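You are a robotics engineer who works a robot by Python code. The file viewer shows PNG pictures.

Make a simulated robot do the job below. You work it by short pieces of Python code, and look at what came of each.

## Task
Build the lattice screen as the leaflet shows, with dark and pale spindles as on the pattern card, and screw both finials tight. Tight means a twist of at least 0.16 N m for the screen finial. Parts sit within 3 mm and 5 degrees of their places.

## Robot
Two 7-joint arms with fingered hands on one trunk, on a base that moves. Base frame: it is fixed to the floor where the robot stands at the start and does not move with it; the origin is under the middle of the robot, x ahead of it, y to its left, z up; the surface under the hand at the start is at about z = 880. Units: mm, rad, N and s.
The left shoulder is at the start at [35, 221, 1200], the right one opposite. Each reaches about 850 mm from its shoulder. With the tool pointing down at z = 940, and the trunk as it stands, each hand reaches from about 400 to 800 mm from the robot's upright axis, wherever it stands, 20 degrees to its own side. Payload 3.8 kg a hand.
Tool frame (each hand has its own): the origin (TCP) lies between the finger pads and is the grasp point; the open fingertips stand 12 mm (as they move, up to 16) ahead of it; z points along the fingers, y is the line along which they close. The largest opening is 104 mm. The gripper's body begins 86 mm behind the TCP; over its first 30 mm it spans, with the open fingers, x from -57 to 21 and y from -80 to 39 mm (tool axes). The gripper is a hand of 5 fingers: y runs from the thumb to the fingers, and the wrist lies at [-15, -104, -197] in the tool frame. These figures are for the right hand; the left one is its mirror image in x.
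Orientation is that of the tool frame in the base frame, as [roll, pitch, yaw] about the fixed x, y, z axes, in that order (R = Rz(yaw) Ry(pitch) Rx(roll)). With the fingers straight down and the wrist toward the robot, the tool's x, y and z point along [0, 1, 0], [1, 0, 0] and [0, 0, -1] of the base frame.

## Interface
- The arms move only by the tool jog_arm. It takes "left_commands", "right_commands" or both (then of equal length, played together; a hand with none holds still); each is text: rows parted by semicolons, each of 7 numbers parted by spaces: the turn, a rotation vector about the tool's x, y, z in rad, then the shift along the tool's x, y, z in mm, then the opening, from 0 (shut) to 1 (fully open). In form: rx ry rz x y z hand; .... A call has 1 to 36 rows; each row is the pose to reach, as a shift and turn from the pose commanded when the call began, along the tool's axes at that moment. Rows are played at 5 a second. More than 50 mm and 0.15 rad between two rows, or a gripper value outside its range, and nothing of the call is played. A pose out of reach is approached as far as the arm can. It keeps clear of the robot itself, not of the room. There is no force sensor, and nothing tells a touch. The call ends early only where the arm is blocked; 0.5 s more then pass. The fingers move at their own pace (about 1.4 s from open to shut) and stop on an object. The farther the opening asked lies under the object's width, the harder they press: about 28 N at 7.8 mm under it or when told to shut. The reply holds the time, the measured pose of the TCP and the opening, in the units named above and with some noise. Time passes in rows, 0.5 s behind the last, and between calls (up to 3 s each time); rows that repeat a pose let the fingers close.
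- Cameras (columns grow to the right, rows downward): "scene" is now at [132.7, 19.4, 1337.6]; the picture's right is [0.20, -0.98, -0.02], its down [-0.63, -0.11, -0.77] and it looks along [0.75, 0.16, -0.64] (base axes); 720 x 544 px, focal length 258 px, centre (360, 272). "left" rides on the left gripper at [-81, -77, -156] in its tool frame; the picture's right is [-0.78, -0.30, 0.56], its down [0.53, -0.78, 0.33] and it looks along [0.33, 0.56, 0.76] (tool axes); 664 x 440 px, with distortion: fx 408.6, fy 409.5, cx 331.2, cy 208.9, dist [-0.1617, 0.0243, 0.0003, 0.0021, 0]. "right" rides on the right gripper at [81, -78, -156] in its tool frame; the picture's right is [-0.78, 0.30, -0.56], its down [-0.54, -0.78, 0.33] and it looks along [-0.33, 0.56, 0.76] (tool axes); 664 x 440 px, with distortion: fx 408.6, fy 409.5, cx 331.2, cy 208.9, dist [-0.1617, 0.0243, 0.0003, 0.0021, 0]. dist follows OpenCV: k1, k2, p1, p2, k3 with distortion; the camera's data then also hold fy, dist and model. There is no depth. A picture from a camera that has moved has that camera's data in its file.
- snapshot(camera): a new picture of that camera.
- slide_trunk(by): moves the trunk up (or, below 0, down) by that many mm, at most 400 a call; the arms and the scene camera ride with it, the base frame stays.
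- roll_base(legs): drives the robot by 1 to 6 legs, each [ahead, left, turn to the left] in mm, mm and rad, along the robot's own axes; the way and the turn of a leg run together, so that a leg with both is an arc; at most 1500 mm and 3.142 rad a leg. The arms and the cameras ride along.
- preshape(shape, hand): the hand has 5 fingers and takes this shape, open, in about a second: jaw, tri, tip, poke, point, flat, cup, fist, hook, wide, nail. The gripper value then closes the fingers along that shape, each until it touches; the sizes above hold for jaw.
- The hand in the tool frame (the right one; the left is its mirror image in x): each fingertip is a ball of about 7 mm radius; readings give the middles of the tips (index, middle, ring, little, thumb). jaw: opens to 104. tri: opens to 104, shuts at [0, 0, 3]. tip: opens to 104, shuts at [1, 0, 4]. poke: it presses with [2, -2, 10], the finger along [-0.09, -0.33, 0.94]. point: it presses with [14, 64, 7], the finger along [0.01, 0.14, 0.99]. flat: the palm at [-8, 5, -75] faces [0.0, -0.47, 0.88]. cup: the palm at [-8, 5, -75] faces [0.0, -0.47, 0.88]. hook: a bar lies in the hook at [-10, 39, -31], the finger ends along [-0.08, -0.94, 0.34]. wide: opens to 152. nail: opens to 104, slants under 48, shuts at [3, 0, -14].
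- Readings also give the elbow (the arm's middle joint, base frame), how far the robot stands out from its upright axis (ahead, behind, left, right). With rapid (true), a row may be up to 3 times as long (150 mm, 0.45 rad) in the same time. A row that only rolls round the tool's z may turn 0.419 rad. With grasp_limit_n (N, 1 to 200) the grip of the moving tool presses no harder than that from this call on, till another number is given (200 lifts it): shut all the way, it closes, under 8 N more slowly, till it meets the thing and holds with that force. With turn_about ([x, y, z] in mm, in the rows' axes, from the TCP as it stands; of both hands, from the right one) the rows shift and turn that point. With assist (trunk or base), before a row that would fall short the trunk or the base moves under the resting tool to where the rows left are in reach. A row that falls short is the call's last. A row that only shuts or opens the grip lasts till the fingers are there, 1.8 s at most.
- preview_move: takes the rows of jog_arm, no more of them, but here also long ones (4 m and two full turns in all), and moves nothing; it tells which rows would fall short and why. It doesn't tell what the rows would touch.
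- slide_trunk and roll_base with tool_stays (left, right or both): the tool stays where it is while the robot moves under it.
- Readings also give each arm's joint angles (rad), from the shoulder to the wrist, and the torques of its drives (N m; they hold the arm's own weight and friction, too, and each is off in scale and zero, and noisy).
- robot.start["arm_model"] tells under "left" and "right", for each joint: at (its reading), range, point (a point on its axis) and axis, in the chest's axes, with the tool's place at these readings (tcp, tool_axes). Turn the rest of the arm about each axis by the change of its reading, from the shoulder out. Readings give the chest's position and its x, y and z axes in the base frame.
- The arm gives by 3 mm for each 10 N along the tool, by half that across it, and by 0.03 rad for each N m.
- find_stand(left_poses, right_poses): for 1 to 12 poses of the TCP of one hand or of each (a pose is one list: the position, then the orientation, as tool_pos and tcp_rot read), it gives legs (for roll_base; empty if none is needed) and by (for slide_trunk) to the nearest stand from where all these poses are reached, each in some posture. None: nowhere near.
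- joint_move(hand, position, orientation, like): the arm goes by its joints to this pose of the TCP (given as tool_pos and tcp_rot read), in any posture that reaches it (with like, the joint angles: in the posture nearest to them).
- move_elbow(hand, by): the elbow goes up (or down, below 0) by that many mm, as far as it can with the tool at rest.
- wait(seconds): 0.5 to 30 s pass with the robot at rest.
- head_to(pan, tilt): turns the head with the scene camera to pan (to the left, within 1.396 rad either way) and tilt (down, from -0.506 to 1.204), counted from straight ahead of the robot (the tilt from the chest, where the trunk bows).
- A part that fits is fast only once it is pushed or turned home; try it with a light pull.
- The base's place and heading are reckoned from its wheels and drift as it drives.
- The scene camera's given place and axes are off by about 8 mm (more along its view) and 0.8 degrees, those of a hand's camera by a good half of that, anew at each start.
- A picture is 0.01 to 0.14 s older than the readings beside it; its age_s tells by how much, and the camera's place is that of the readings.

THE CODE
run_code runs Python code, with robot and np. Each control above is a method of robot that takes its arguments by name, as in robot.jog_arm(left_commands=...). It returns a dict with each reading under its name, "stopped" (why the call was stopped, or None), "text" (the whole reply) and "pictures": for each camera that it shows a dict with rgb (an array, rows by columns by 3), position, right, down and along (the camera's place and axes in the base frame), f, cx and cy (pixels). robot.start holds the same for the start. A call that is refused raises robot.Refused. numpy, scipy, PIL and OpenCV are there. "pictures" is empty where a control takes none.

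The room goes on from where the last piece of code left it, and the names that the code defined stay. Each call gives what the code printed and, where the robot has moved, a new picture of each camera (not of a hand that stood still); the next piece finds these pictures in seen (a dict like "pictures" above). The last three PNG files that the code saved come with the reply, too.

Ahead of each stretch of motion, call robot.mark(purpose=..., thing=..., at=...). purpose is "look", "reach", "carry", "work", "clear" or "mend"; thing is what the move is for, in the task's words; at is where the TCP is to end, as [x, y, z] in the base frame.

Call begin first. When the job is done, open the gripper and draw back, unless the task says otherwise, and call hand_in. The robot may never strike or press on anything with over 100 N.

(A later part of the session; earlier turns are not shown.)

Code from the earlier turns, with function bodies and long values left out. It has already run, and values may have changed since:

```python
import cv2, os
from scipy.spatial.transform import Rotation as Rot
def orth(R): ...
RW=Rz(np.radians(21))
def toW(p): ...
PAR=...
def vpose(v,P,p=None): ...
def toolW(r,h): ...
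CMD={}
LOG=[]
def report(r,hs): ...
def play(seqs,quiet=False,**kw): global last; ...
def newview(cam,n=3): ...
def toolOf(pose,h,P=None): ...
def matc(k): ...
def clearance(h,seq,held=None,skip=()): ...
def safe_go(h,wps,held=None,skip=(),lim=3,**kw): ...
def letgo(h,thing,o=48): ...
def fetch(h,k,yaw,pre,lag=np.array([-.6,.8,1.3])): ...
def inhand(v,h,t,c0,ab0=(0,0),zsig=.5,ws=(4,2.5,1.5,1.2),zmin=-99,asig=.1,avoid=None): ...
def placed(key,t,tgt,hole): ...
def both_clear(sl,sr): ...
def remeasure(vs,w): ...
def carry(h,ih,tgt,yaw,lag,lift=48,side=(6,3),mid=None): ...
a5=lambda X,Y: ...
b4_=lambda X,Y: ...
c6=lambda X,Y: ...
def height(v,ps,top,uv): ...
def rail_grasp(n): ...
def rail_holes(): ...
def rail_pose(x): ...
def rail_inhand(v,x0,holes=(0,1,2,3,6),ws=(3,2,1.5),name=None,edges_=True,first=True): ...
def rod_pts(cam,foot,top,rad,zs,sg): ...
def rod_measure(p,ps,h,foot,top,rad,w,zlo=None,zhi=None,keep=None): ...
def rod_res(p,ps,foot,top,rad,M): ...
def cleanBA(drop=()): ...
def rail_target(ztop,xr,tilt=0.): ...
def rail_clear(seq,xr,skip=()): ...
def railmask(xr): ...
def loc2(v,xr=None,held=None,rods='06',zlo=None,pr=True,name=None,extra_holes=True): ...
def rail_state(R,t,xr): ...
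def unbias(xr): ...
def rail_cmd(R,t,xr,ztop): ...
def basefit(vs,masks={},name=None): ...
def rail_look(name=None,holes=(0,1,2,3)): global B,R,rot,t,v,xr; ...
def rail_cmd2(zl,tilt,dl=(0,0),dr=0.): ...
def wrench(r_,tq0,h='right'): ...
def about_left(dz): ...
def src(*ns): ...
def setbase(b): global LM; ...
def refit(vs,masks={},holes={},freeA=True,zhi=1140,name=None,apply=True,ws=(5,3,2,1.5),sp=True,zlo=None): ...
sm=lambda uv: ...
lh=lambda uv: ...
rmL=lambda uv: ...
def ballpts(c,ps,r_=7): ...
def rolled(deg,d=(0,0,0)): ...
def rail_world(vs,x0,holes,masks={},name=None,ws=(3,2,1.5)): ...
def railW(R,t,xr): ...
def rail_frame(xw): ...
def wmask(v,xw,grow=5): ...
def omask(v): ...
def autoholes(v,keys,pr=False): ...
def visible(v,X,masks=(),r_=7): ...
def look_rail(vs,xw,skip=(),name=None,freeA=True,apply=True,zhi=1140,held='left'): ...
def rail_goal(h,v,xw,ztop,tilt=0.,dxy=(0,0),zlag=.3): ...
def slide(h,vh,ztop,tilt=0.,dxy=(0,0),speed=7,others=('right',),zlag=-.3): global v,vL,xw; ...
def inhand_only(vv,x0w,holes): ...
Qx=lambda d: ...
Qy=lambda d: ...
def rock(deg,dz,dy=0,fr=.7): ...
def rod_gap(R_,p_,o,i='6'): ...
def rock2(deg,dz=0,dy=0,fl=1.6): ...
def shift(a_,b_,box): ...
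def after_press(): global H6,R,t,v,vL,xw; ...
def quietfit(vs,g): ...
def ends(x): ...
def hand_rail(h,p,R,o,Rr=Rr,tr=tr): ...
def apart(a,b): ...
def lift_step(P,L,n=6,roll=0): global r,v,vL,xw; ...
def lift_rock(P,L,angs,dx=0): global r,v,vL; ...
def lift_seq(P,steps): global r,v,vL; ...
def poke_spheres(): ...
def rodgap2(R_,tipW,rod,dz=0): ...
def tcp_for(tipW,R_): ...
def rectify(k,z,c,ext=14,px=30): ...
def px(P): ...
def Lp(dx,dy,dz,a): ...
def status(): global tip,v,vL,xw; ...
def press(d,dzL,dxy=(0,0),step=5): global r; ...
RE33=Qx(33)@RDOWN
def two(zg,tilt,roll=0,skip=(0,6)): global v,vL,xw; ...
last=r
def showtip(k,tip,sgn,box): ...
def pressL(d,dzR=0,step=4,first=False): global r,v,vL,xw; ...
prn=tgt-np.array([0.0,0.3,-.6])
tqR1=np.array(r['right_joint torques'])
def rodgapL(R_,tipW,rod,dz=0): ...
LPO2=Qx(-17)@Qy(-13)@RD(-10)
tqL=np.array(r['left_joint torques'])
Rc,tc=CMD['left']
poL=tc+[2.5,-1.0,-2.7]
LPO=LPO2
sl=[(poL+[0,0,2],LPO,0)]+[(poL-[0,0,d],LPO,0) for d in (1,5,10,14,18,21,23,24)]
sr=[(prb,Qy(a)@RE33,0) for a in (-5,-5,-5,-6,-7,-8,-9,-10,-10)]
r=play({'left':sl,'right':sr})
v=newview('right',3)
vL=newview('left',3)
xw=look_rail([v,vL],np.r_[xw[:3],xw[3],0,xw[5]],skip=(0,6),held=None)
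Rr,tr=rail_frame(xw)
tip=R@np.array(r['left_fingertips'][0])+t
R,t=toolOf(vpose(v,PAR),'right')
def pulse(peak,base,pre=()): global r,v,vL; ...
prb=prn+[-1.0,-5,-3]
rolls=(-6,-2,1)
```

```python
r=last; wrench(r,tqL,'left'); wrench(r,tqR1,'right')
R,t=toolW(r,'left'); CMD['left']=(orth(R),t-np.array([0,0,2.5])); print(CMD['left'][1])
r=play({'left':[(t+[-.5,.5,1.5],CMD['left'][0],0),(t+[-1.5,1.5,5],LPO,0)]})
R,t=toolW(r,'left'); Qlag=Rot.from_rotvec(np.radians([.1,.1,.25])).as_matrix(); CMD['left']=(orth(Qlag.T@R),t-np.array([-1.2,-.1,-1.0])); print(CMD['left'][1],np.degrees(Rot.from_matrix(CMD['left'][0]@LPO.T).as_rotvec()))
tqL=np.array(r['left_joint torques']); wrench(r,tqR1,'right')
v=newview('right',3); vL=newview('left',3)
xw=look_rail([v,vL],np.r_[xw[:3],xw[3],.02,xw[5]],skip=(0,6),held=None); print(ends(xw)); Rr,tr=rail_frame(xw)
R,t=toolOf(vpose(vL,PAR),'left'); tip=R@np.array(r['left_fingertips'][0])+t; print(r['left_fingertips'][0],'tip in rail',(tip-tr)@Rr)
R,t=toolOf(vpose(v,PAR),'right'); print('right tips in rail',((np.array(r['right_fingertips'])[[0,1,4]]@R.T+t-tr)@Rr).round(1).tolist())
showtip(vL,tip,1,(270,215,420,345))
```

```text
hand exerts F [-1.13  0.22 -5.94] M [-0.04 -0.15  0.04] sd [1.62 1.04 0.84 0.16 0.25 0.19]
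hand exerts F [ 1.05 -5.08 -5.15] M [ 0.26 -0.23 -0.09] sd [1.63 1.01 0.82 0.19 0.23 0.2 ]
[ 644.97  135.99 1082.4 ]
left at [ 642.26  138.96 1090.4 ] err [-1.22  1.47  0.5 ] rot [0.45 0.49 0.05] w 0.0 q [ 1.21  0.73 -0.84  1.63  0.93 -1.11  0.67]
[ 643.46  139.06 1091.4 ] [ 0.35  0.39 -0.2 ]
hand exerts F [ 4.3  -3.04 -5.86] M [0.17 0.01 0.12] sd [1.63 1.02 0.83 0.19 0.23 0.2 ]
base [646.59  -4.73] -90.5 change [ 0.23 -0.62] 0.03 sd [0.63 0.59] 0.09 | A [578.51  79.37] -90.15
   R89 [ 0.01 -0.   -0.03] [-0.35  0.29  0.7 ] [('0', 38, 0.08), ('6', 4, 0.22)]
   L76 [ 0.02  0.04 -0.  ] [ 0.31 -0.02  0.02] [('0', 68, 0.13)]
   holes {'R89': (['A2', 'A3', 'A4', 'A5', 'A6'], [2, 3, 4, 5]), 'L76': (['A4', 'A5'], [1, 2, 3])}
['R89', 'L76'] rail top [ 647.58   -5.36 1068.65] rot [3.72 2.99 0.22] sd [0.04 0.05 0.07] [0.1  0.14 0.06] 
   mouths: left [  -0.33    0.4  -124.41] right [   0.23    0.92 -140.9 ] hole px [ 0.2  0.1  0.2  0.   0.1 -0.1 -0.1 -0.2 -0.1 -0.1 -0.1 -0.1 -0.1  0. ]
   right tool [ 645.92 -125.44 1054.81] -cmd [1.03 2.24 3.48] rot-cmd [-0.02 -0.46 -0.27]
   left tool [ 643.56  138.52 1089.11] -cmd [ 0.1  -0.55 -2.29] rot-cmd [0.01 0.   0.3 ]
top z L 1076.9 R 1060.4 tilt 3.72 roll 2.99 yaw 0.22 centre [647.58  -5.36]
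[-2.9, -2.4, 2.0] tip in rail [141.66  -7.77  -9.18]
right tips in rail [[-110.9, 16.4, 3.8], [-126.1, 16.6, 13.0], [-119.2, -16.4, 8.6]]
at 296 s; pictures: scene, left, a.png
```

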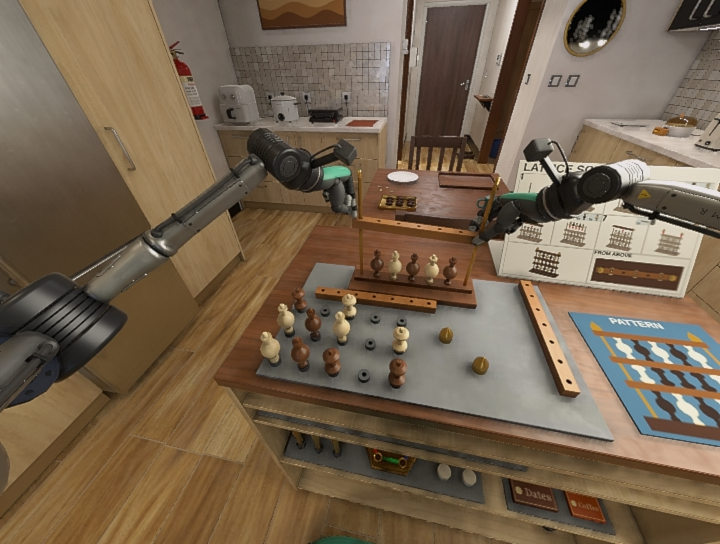

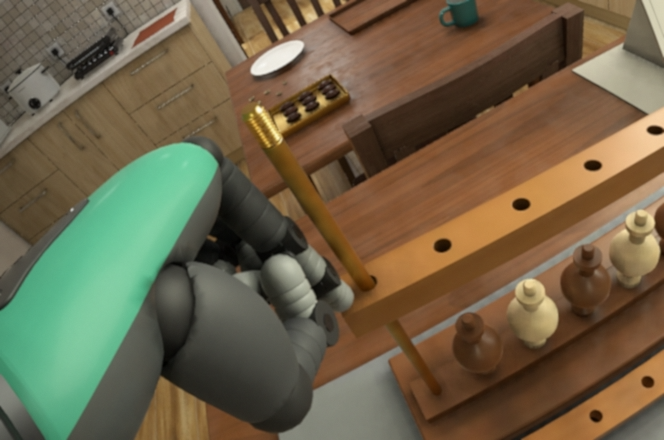

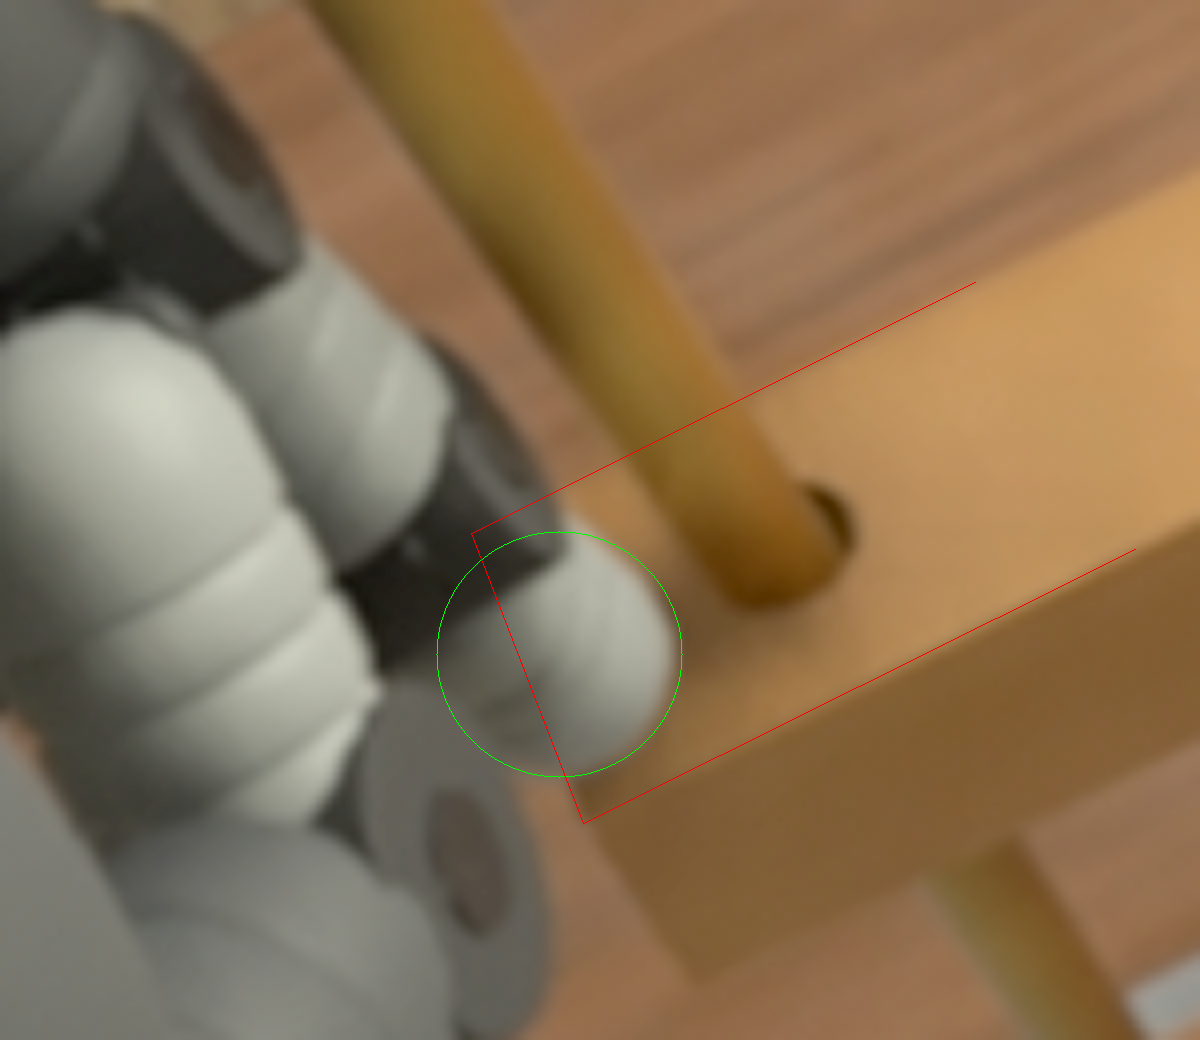

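```python
Rc,tc=CMD['left']; want=tr+Rr@np.array([140.4,-1.8,-6.6]); poL=tc+(want-tip); print(poL,tc)
sl=[(poL+[0,0,2.5],LPO,0),(poL+[0,0,2],LPO,0)]+[(poL+[0,0,-d],LPO,0) for d in (2,8,15,21,26,29,30,30)]
angs=(1,1,1,1,1,1,1,1,-2,-6,-9,-6,-2,2,5,2,-2,-6,-9,-6,-2)
prb=prn+[-1.2,-5,-3]
sr=[(prb,Qy(a)@RE33,0) for a in angs]
r=play({'left':sl,'right':sr}); print(r['left_fingertips'][0],r['right_fingertips'][:2],r['right_fingertips'][4]); wrench(r,tqL,'left'); wrench(r,tqR1,'right')
v=newview('right',3); vL=newview('left',3)
```

```text
[ 649.28  137.95 1088.43] [ 643.46  139.06 1091.4 ]
left at [ 647.58  136.92 1084.6 ] err [-1.7  -1.03 26.17] rot [-0.61 -2.19  0.38] w 0.0 q [ 1.17  0.73 -0.84  1.63  0.88 -1.03  0.68]
right at [ 643.21 -125.33 1054.4 ] err [-1.48  2.35  3.07] rot [ 0.04 -0.67 -0.43] w 18.1 q [ 1.71  0.81 -1.65  1.46 -1.57  0.67 -2.29]
[-1.5, 0.6, 3.4] [[11.3, 19.2, 4.3], [-7.7, 18.4, 4.2]] [1.5, -14.3, 1.9]
hand exerts F [ -0.68  -0.01 -37.02] M [-0.11  0.09  0.06] sd [1.61 1.01 0.83 0.16 0.25 0.19]
hand exerts F [-0.08 -2.71 -3.68] M [ 0.15 -0.2  -0.07] sd [1.71 1.06 0.83 0.19 0.23 0.2 ]
at 301 s; pictures: scene, right, left
```

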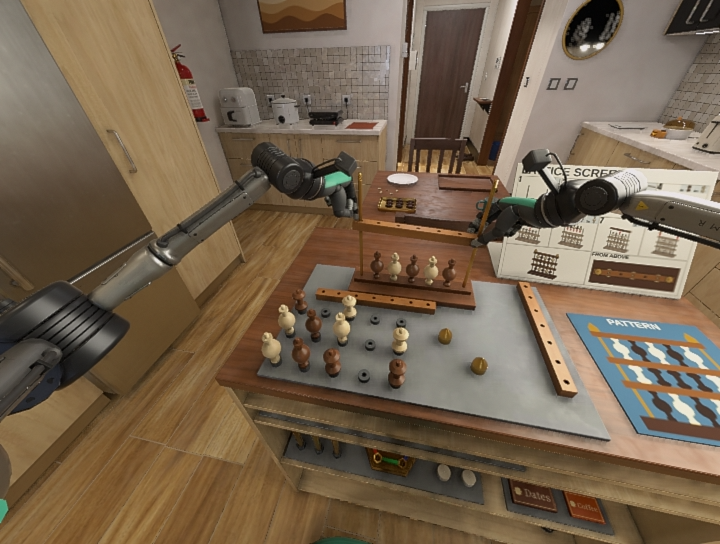

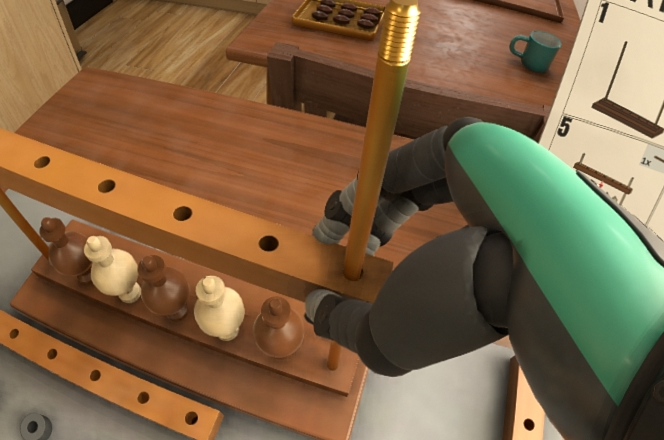

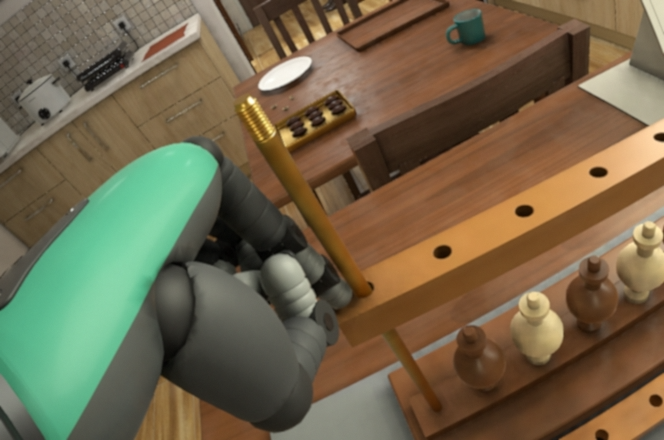

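```python
r=robot.wait(seconds=30); last=r; report(r,['left','right']); print(r['left_fingertips'][0],r['right_fingertips'][:2],r['right_fingertips'][4]); wrench(r,tqL,'left'); wrench(r,tqR1,'right')
v=newview('right',3); vL=newview('left',3)
if r['left_tool_pos'][2]>1080:
    xw=look_rail([v,vL],np.r_[xw[:3],xw[3],.02,xw[5]],skip=(0,6),held=None); print(ends(xw)); Rr,tr=rail_frame(xw)
    R,t=toolOf(vpose(vL,PAR),'left'); tip=R@np.array(r['left_fingertips'][0])+t; print(r['left_fingertips'][0],'tip in rail',(tip-tr)@Rr)
    R,t=toolOf(vpose(v,PAR),'right'); print('right tips in rail',((np.array(r['right_fingertips'])[[0,1,4]]@R.T+t-tr)@Rr).round(1).tolist())
    showtip(vL,tip,1,(270,215,420,345))
```

```text
left at [ 645.4   136.26 1084.8 ] err [-3.88 -1.69 26.37] rot [-0.61 -2.19  0.38] w 0.0 q [ 1.17  0.73 -0.84  1.64  0.88 -1.03  0.69]
right at [ 643.09 -125.93 1055.4 ] err [-1.6   1.76  4.07] rot [ 0.04 -0.53 -0.4 ] w 18.0 q [ 1.71  0.81 -1.65  1.45 -1.57  0.67 -2.29]
[-1.8, 3.2, 3.6] [[8.8, 18.5, 4.0], [-8.6, 18.3, 4.4]] [1.0, -14.5, 3.1]
hand exerts F [  6.44  -0.84 -36.99] M [-0.15  0.08  0.05] sd [1.61 1.01 0.83 0.16 0.25 0.19]
hand exerts F [-3.45 -3.78 -3.04] M [ 0.14 -0.12 -0.01] sd [1.71 1.05 0.83 0.19 0.23 0.2 ]
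base [646.33  -4.55] -90.7 change [-0.25  0.18] -0.21 sd [0.37 0.29] 0.09 | A [578.68  79.68] -90.1
   R91 [ 0.04 -0.01 -0.05] [ 0.53 -0.35 -0.41] [('0', 44, 0.11), ('6', 15, 0.08)]
   L78 [ 0.03 -0.03 -0.01] [-0.66 -0.24  0.55] [('0', 70, 0.13)]
   holes {'R91': (['A2', 'A3', 'A4', 'A5', 'A6', 'C1'], [2, 3, 4, 5]), 'L78': ([], [1, 2, 3])}
['R91', 'L78'] rail top [ 647.51   -5.43 1068.28] rot [3.75 3.6  0.33] sd [0.05 0.05 0.07] [0.1  0.13 0.07] 
   mouths: left [  -0.55    0.16 -124.73] right [   0.4     0.69 -141.3 ] hole px [ 0.2  0.   0.2  0.   0.1 -0.1  0.1 -0.1  0.1 -0.2 -0.2 -0.1 -0.5  0.2]
   right tool [ 644.3  -126.07 1054.2 ] -cmd [-0.38  1.61  2.86] rot-cmd [-0.01 -0.69 -0.37]
   left tool [ 645.94  136.4  1084.92] -cmd [-3.34 -1.56 26.49] rot-cmd [-0.64 -2.36  0.29]
top z L 1076.6 R 1060.0 tilt 3.75 roll 3.60 yaw 0.33 centre [647.51  -5.43]
[-1.8, 3.2, 3.6] tip in rail [139.43   0.54  -5.79]
right tips in rail [[-111.6, 16.5, 3.5], [-126.6, 17.3, 12.3], [-119.0, -16.0, 10.2]]
at 331 s; pictures: scene, a.png
```

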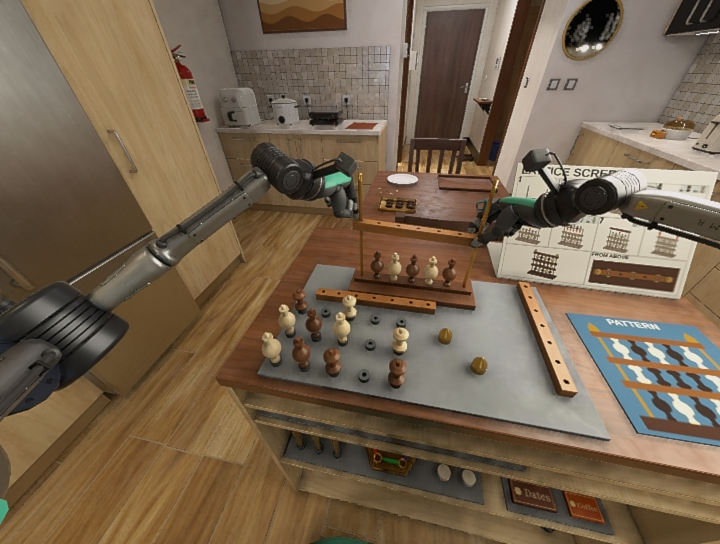

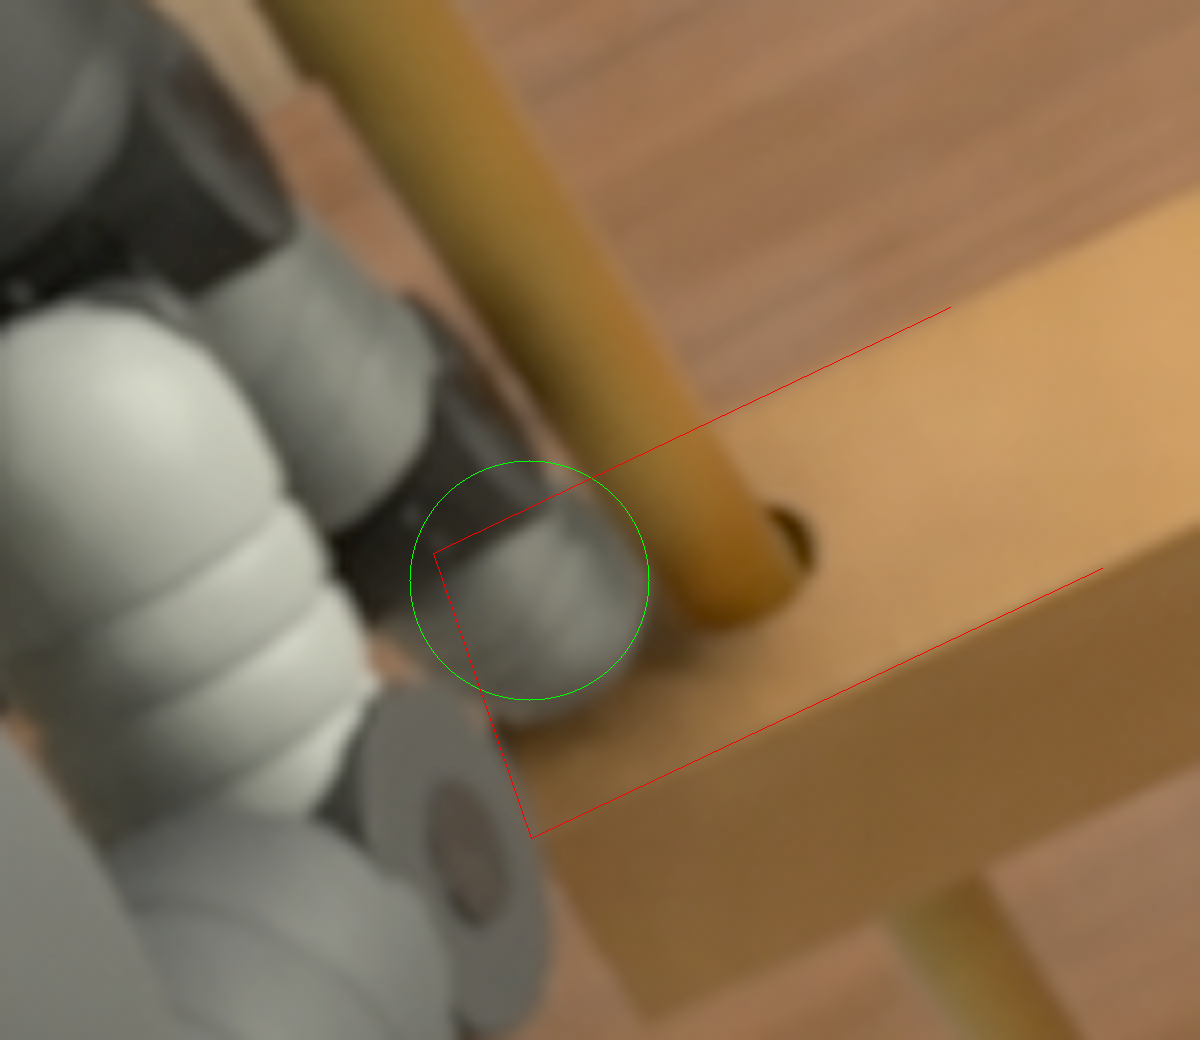

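```python
from PIL import Image
ims={}
for c,nm in (('scene','a.png'),('left','b.png'),('right','c.png')):
    rr=robot.snapshot(camera=c); p=rr['pictures'][c]
    im=p['rgb']; im=cv2.resize(im,None,fx=2,fy=2,interpolation=cv2.INTER_CUBIC)
    Image.fromarray(im).save(nm)
print(rr['text'])
```

```text
taken
at 331 s; pictures: a.png, b.png, c.png
```

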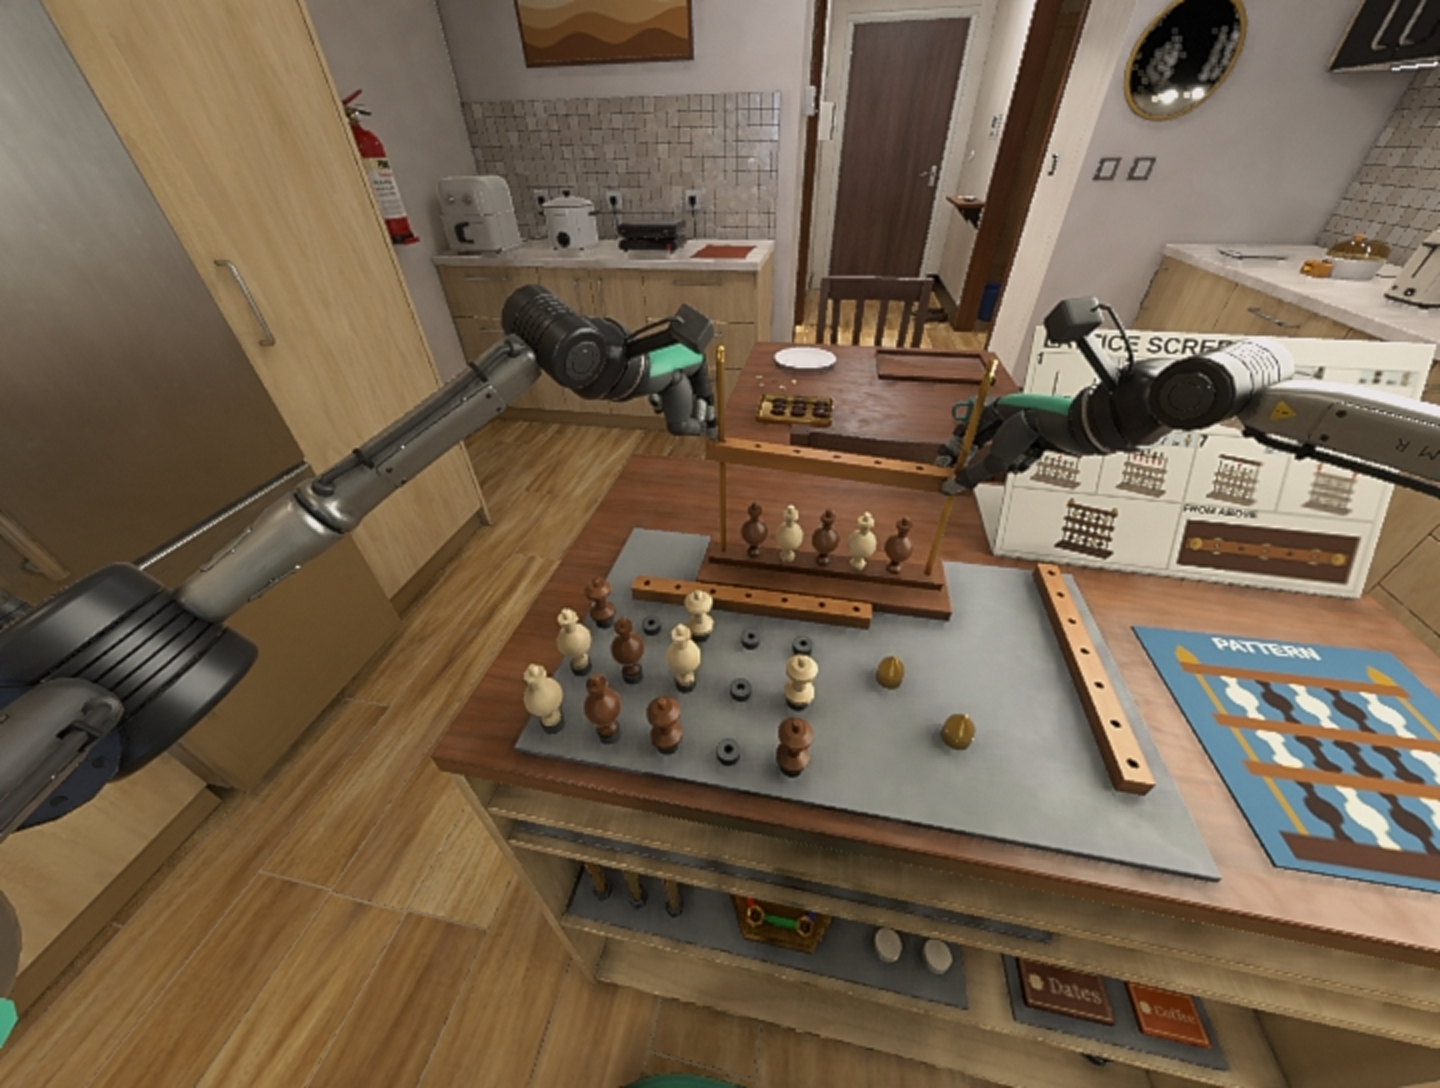

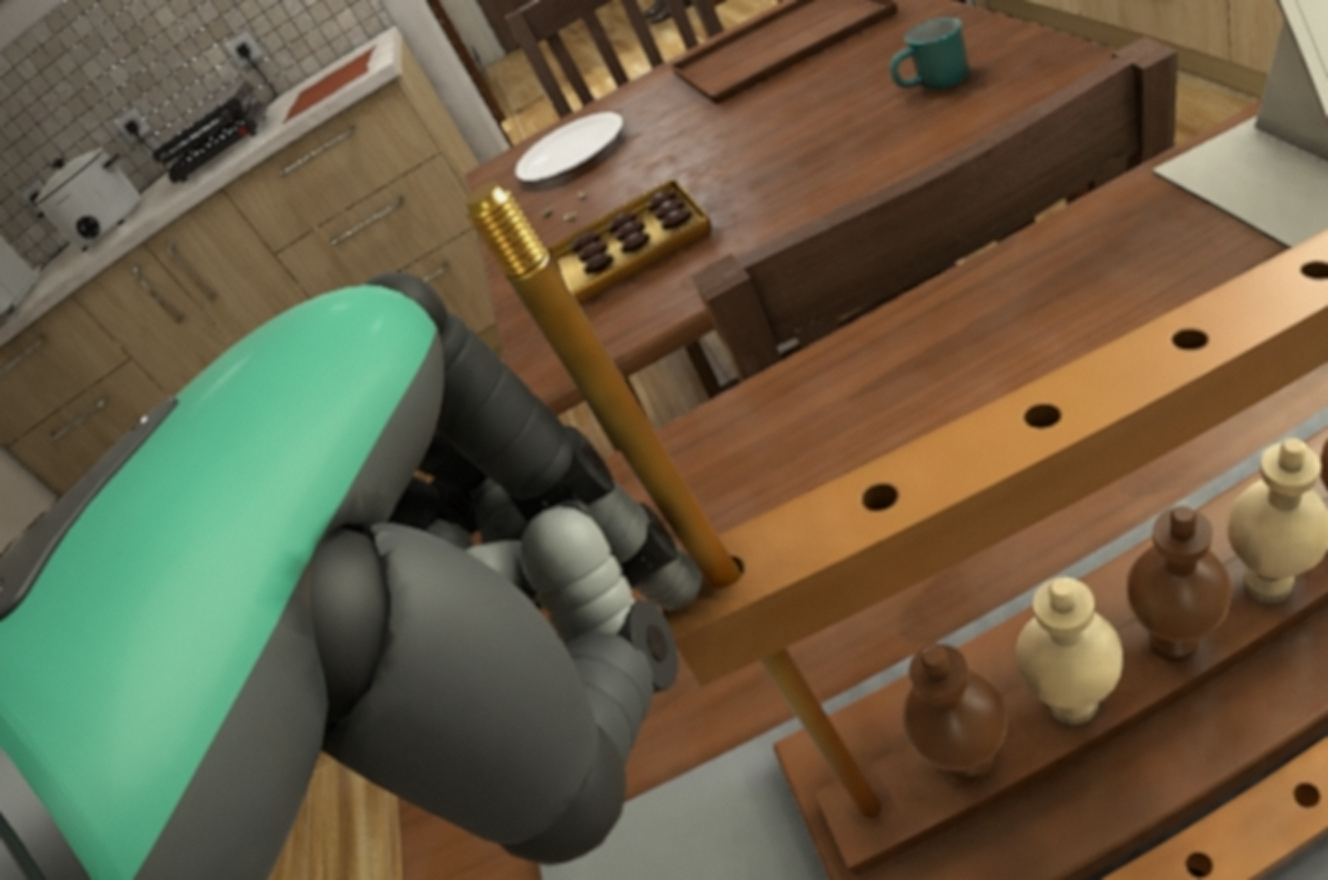

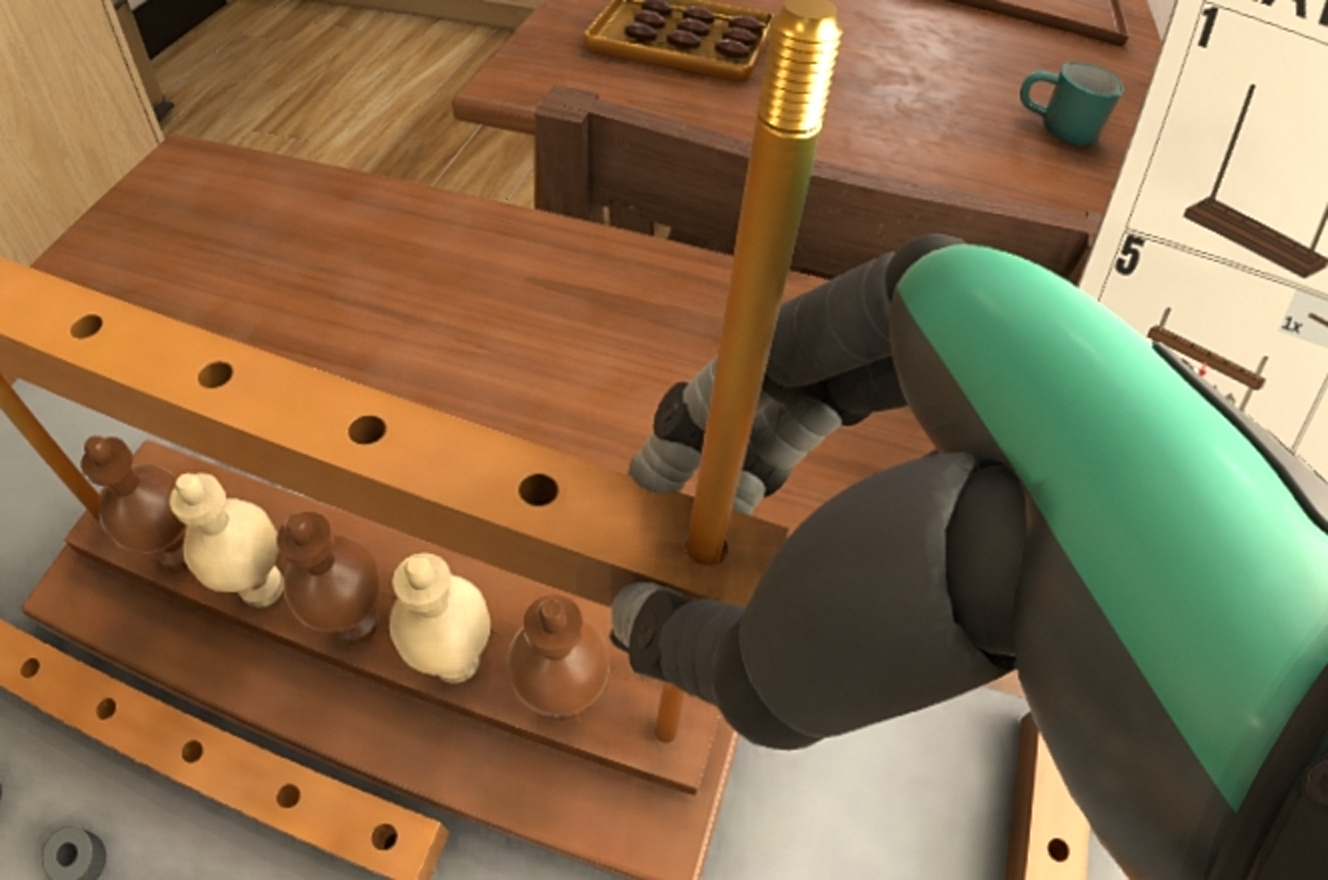

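```python
print(len(LOG)); print(LOG[-1][1]['text'])
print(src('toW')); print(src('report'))
for i in range(len(LOG)-22,len(LOG)):
    c,r_=LOG[i]
    out=[i]
    for h in ('left','right'):
        p=np.array(r_[h+'_tool_pos']); e=np.array(r_[h+'_tcp_rot']); Rb=Rot.from_euler('xyz',e).as_matrix()
        pw=toW(p); Rw=RW.T@Rb
        out+= [h[0],(pw-c[h][1]).round(1).tolist(),np.degrees(Rot.from_matrix(Rw@c[h][0].T).as_rotvec()).round(1).tolist()]
    print(*out,r_['stopped'],np.array(r_['left_fingertips'][0]))
    wrench(r_,tqL,'left')
```

```text
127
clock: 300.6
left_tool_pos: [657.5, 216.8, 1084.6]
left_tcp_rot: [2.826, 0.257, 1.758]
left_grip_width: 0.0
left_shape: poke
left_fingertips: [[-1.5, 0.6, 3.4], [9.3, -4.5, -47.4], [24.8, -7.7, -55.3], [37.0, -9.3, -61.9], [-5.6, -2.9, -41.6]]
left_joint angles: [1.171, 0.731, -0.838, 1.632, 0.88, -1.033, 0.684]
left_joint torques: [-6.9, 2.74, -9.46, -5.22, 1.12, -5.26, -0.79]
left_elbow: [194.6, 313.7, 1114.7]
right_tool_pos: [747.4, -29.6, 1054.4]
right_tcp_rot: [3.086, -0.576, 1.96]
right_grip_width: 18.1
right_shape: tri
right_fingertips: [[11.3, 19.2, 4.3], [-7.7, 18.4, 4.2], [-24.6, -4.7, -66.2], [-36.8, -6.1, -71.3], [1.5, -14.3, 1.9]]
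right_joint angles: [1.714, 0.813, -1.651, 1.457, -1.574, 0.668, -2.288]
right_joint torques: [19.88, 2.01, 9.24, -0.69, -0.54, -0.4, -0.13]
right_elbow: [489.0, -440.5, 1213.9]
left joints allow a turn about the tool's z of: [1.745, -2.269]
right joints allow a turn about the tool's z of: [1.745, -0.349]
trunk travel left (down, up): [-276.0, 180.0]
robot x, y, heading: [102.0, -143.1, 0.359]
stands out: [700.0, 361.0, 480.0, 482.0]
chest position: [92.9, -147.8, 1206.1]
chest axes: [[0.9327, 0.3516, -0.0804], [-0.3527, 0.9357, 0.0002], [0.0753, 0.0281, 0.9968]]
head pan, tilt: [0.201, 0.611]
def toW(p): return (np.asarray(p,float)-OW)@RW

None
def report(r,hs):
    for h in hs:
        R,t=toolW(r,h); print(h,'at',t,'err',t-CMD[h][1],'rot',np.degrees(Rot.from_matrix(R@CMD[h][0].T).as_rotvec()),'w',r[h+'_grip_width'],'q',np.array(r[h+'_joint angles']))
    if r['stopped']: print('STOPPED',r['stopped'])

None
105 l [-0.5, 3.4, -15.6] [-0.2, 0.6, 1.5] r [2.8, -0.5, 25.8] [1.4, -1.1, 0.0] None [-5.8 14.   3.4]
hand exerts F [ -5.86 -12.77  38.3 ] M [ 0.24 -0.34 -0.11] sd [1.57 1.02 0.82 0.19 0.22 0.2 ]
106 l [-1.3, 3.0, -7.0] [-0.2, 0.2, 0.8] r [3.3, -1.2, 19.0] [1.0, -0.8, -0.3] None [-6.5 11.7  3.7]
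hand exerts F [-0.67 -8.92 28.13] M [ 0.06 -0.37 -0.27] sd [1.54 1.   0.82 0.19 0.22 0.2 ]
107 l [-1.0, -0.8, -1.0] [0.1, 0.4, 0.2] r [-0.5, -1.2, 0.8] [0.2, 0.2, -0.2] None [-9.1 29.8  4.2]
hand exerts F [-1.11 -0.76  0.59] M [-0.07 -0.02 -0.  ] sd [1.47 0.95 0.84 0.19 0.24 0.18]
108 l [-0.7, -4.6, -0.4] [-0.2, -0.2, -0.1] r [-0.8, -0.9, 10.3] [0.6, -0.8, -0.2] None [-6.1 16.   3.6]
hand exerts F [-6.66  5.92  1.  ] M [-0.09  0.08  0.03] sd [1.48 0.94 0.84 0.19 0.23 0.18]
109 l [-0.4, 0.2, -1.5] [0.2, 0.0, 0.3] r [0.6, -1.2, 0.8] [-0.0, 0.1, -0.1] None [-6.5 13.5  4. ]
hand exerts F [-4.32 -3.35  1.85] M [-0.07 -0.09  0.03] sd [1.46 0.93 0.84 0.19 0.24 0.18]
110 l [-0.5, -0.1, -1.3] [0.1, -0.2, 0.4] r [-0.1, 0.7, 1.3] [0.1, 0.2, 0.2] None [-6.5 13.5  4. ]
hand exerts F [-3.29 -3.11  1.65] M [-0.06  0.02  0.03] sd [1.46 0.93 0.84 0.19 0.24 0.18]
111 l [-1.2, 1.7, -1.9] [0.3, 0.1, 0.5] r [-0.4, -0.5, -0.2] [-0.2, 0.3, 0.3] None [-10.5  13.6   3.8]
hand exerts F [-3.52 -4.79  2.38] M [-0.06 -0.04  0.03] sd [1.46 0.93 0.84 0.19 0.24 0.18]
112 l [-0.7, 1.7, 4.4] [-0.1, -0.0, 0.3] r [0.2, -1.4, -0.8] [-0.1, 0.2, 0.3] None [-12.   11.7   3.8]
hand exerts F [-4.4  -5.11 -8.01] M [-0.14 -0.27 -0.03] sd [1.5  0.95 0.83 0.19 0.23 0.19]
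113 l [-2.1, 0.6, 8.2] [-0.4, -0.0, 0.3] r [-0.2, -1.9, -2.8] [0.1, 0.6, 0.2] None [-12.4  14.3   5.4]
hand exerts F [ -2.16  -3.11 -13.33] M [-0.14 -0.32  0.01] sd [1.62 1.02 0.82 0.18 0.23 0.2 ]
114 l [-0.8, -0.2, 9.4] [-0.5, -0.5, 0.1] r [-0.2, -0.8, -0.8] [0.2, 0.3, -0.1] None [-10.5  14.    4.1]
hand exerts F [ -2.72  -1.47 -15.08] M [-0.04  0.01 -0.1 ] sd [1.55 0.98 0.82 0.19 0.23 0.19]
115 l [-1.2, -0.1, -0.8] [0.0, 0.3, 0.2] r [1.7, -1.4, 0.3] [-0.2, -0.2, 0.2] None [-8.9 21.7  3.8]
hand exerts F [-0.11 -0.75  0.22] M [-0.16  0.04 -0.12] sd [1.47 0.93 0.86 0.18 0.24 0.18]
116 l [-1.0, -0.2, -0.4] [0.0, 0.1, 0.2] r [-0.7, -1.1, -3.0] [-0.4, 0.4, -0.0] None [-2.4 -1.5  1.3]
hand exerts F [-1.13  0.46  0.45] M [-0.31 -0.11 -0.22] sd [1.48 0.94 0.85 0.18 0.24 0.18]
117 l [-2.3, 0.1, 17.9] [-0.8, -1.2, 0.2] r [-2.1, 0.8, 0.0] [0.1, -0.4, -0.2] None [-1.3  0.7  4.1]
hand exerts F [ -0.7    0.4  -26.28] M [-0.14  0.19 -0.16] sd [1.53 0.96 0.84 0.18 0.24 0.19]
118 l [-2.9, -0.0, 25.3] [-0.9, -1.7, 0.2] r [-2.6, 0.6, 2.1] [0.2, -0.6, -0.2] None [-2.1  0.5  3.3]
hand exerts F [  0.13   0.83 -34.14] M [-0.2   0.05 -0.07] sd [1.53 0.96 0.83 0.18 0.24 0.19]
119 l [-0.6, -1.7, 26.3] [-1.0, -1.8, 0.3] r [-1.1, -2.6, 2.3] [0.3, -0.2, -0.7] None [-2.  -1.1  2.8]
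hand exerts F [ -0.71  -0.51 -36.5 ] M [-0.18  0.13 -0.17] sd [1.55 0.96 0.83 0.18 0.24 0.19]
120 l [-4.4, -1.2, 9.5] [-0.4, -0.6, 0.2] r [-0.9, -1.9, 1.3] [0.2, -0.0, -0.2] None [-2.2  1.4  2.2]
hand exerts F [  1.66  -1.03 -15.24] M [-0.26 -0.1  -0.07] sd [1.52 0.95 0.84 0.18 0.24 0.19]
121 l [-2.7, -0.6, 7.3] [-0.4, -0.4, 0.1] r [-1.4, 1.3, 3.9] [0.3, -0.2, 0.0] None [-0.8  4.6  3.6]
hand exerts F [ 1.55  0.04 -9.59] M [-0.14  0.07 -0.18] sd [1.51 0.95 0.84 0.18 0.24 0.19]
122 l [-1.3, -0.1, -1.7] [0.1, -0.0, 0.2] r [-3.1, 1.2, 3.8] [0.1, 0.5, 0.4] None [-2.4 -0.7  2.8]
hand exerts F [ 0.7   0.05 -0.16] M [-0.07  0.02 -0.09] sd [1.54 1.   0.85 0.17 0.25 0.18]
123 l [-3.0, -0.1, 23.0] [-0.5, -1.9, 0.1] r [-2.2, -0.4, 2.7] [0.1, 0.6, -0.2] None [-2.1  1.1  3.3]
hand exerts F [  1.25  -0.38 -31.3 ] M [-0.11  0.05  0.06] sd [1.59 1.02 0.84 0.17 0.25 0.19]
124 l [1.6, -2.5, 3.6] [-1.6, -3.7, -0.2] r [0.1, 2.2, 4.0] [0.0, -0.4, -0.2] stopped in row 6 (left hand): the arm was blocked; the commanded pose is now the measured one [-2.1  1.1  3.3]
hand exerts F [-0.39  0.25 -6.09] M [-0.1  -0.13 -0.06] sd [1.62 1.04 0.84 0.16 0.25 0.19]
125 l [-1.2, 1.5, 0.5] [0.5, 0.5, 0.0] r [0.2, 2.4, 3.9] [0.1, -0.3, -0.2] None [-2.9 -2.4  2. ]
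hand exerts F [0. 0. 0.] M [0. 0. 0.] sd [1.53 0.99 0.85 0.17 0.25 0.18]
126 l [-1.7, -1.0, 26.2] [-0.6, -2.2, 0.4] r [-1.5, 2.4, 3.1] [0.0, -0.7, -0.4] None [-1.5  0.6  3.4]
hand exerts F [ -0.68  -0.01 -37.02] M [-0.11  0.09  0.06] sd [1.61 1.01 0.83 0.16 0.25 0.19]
at 331 s; pictures: none, as the robot has not moved
```

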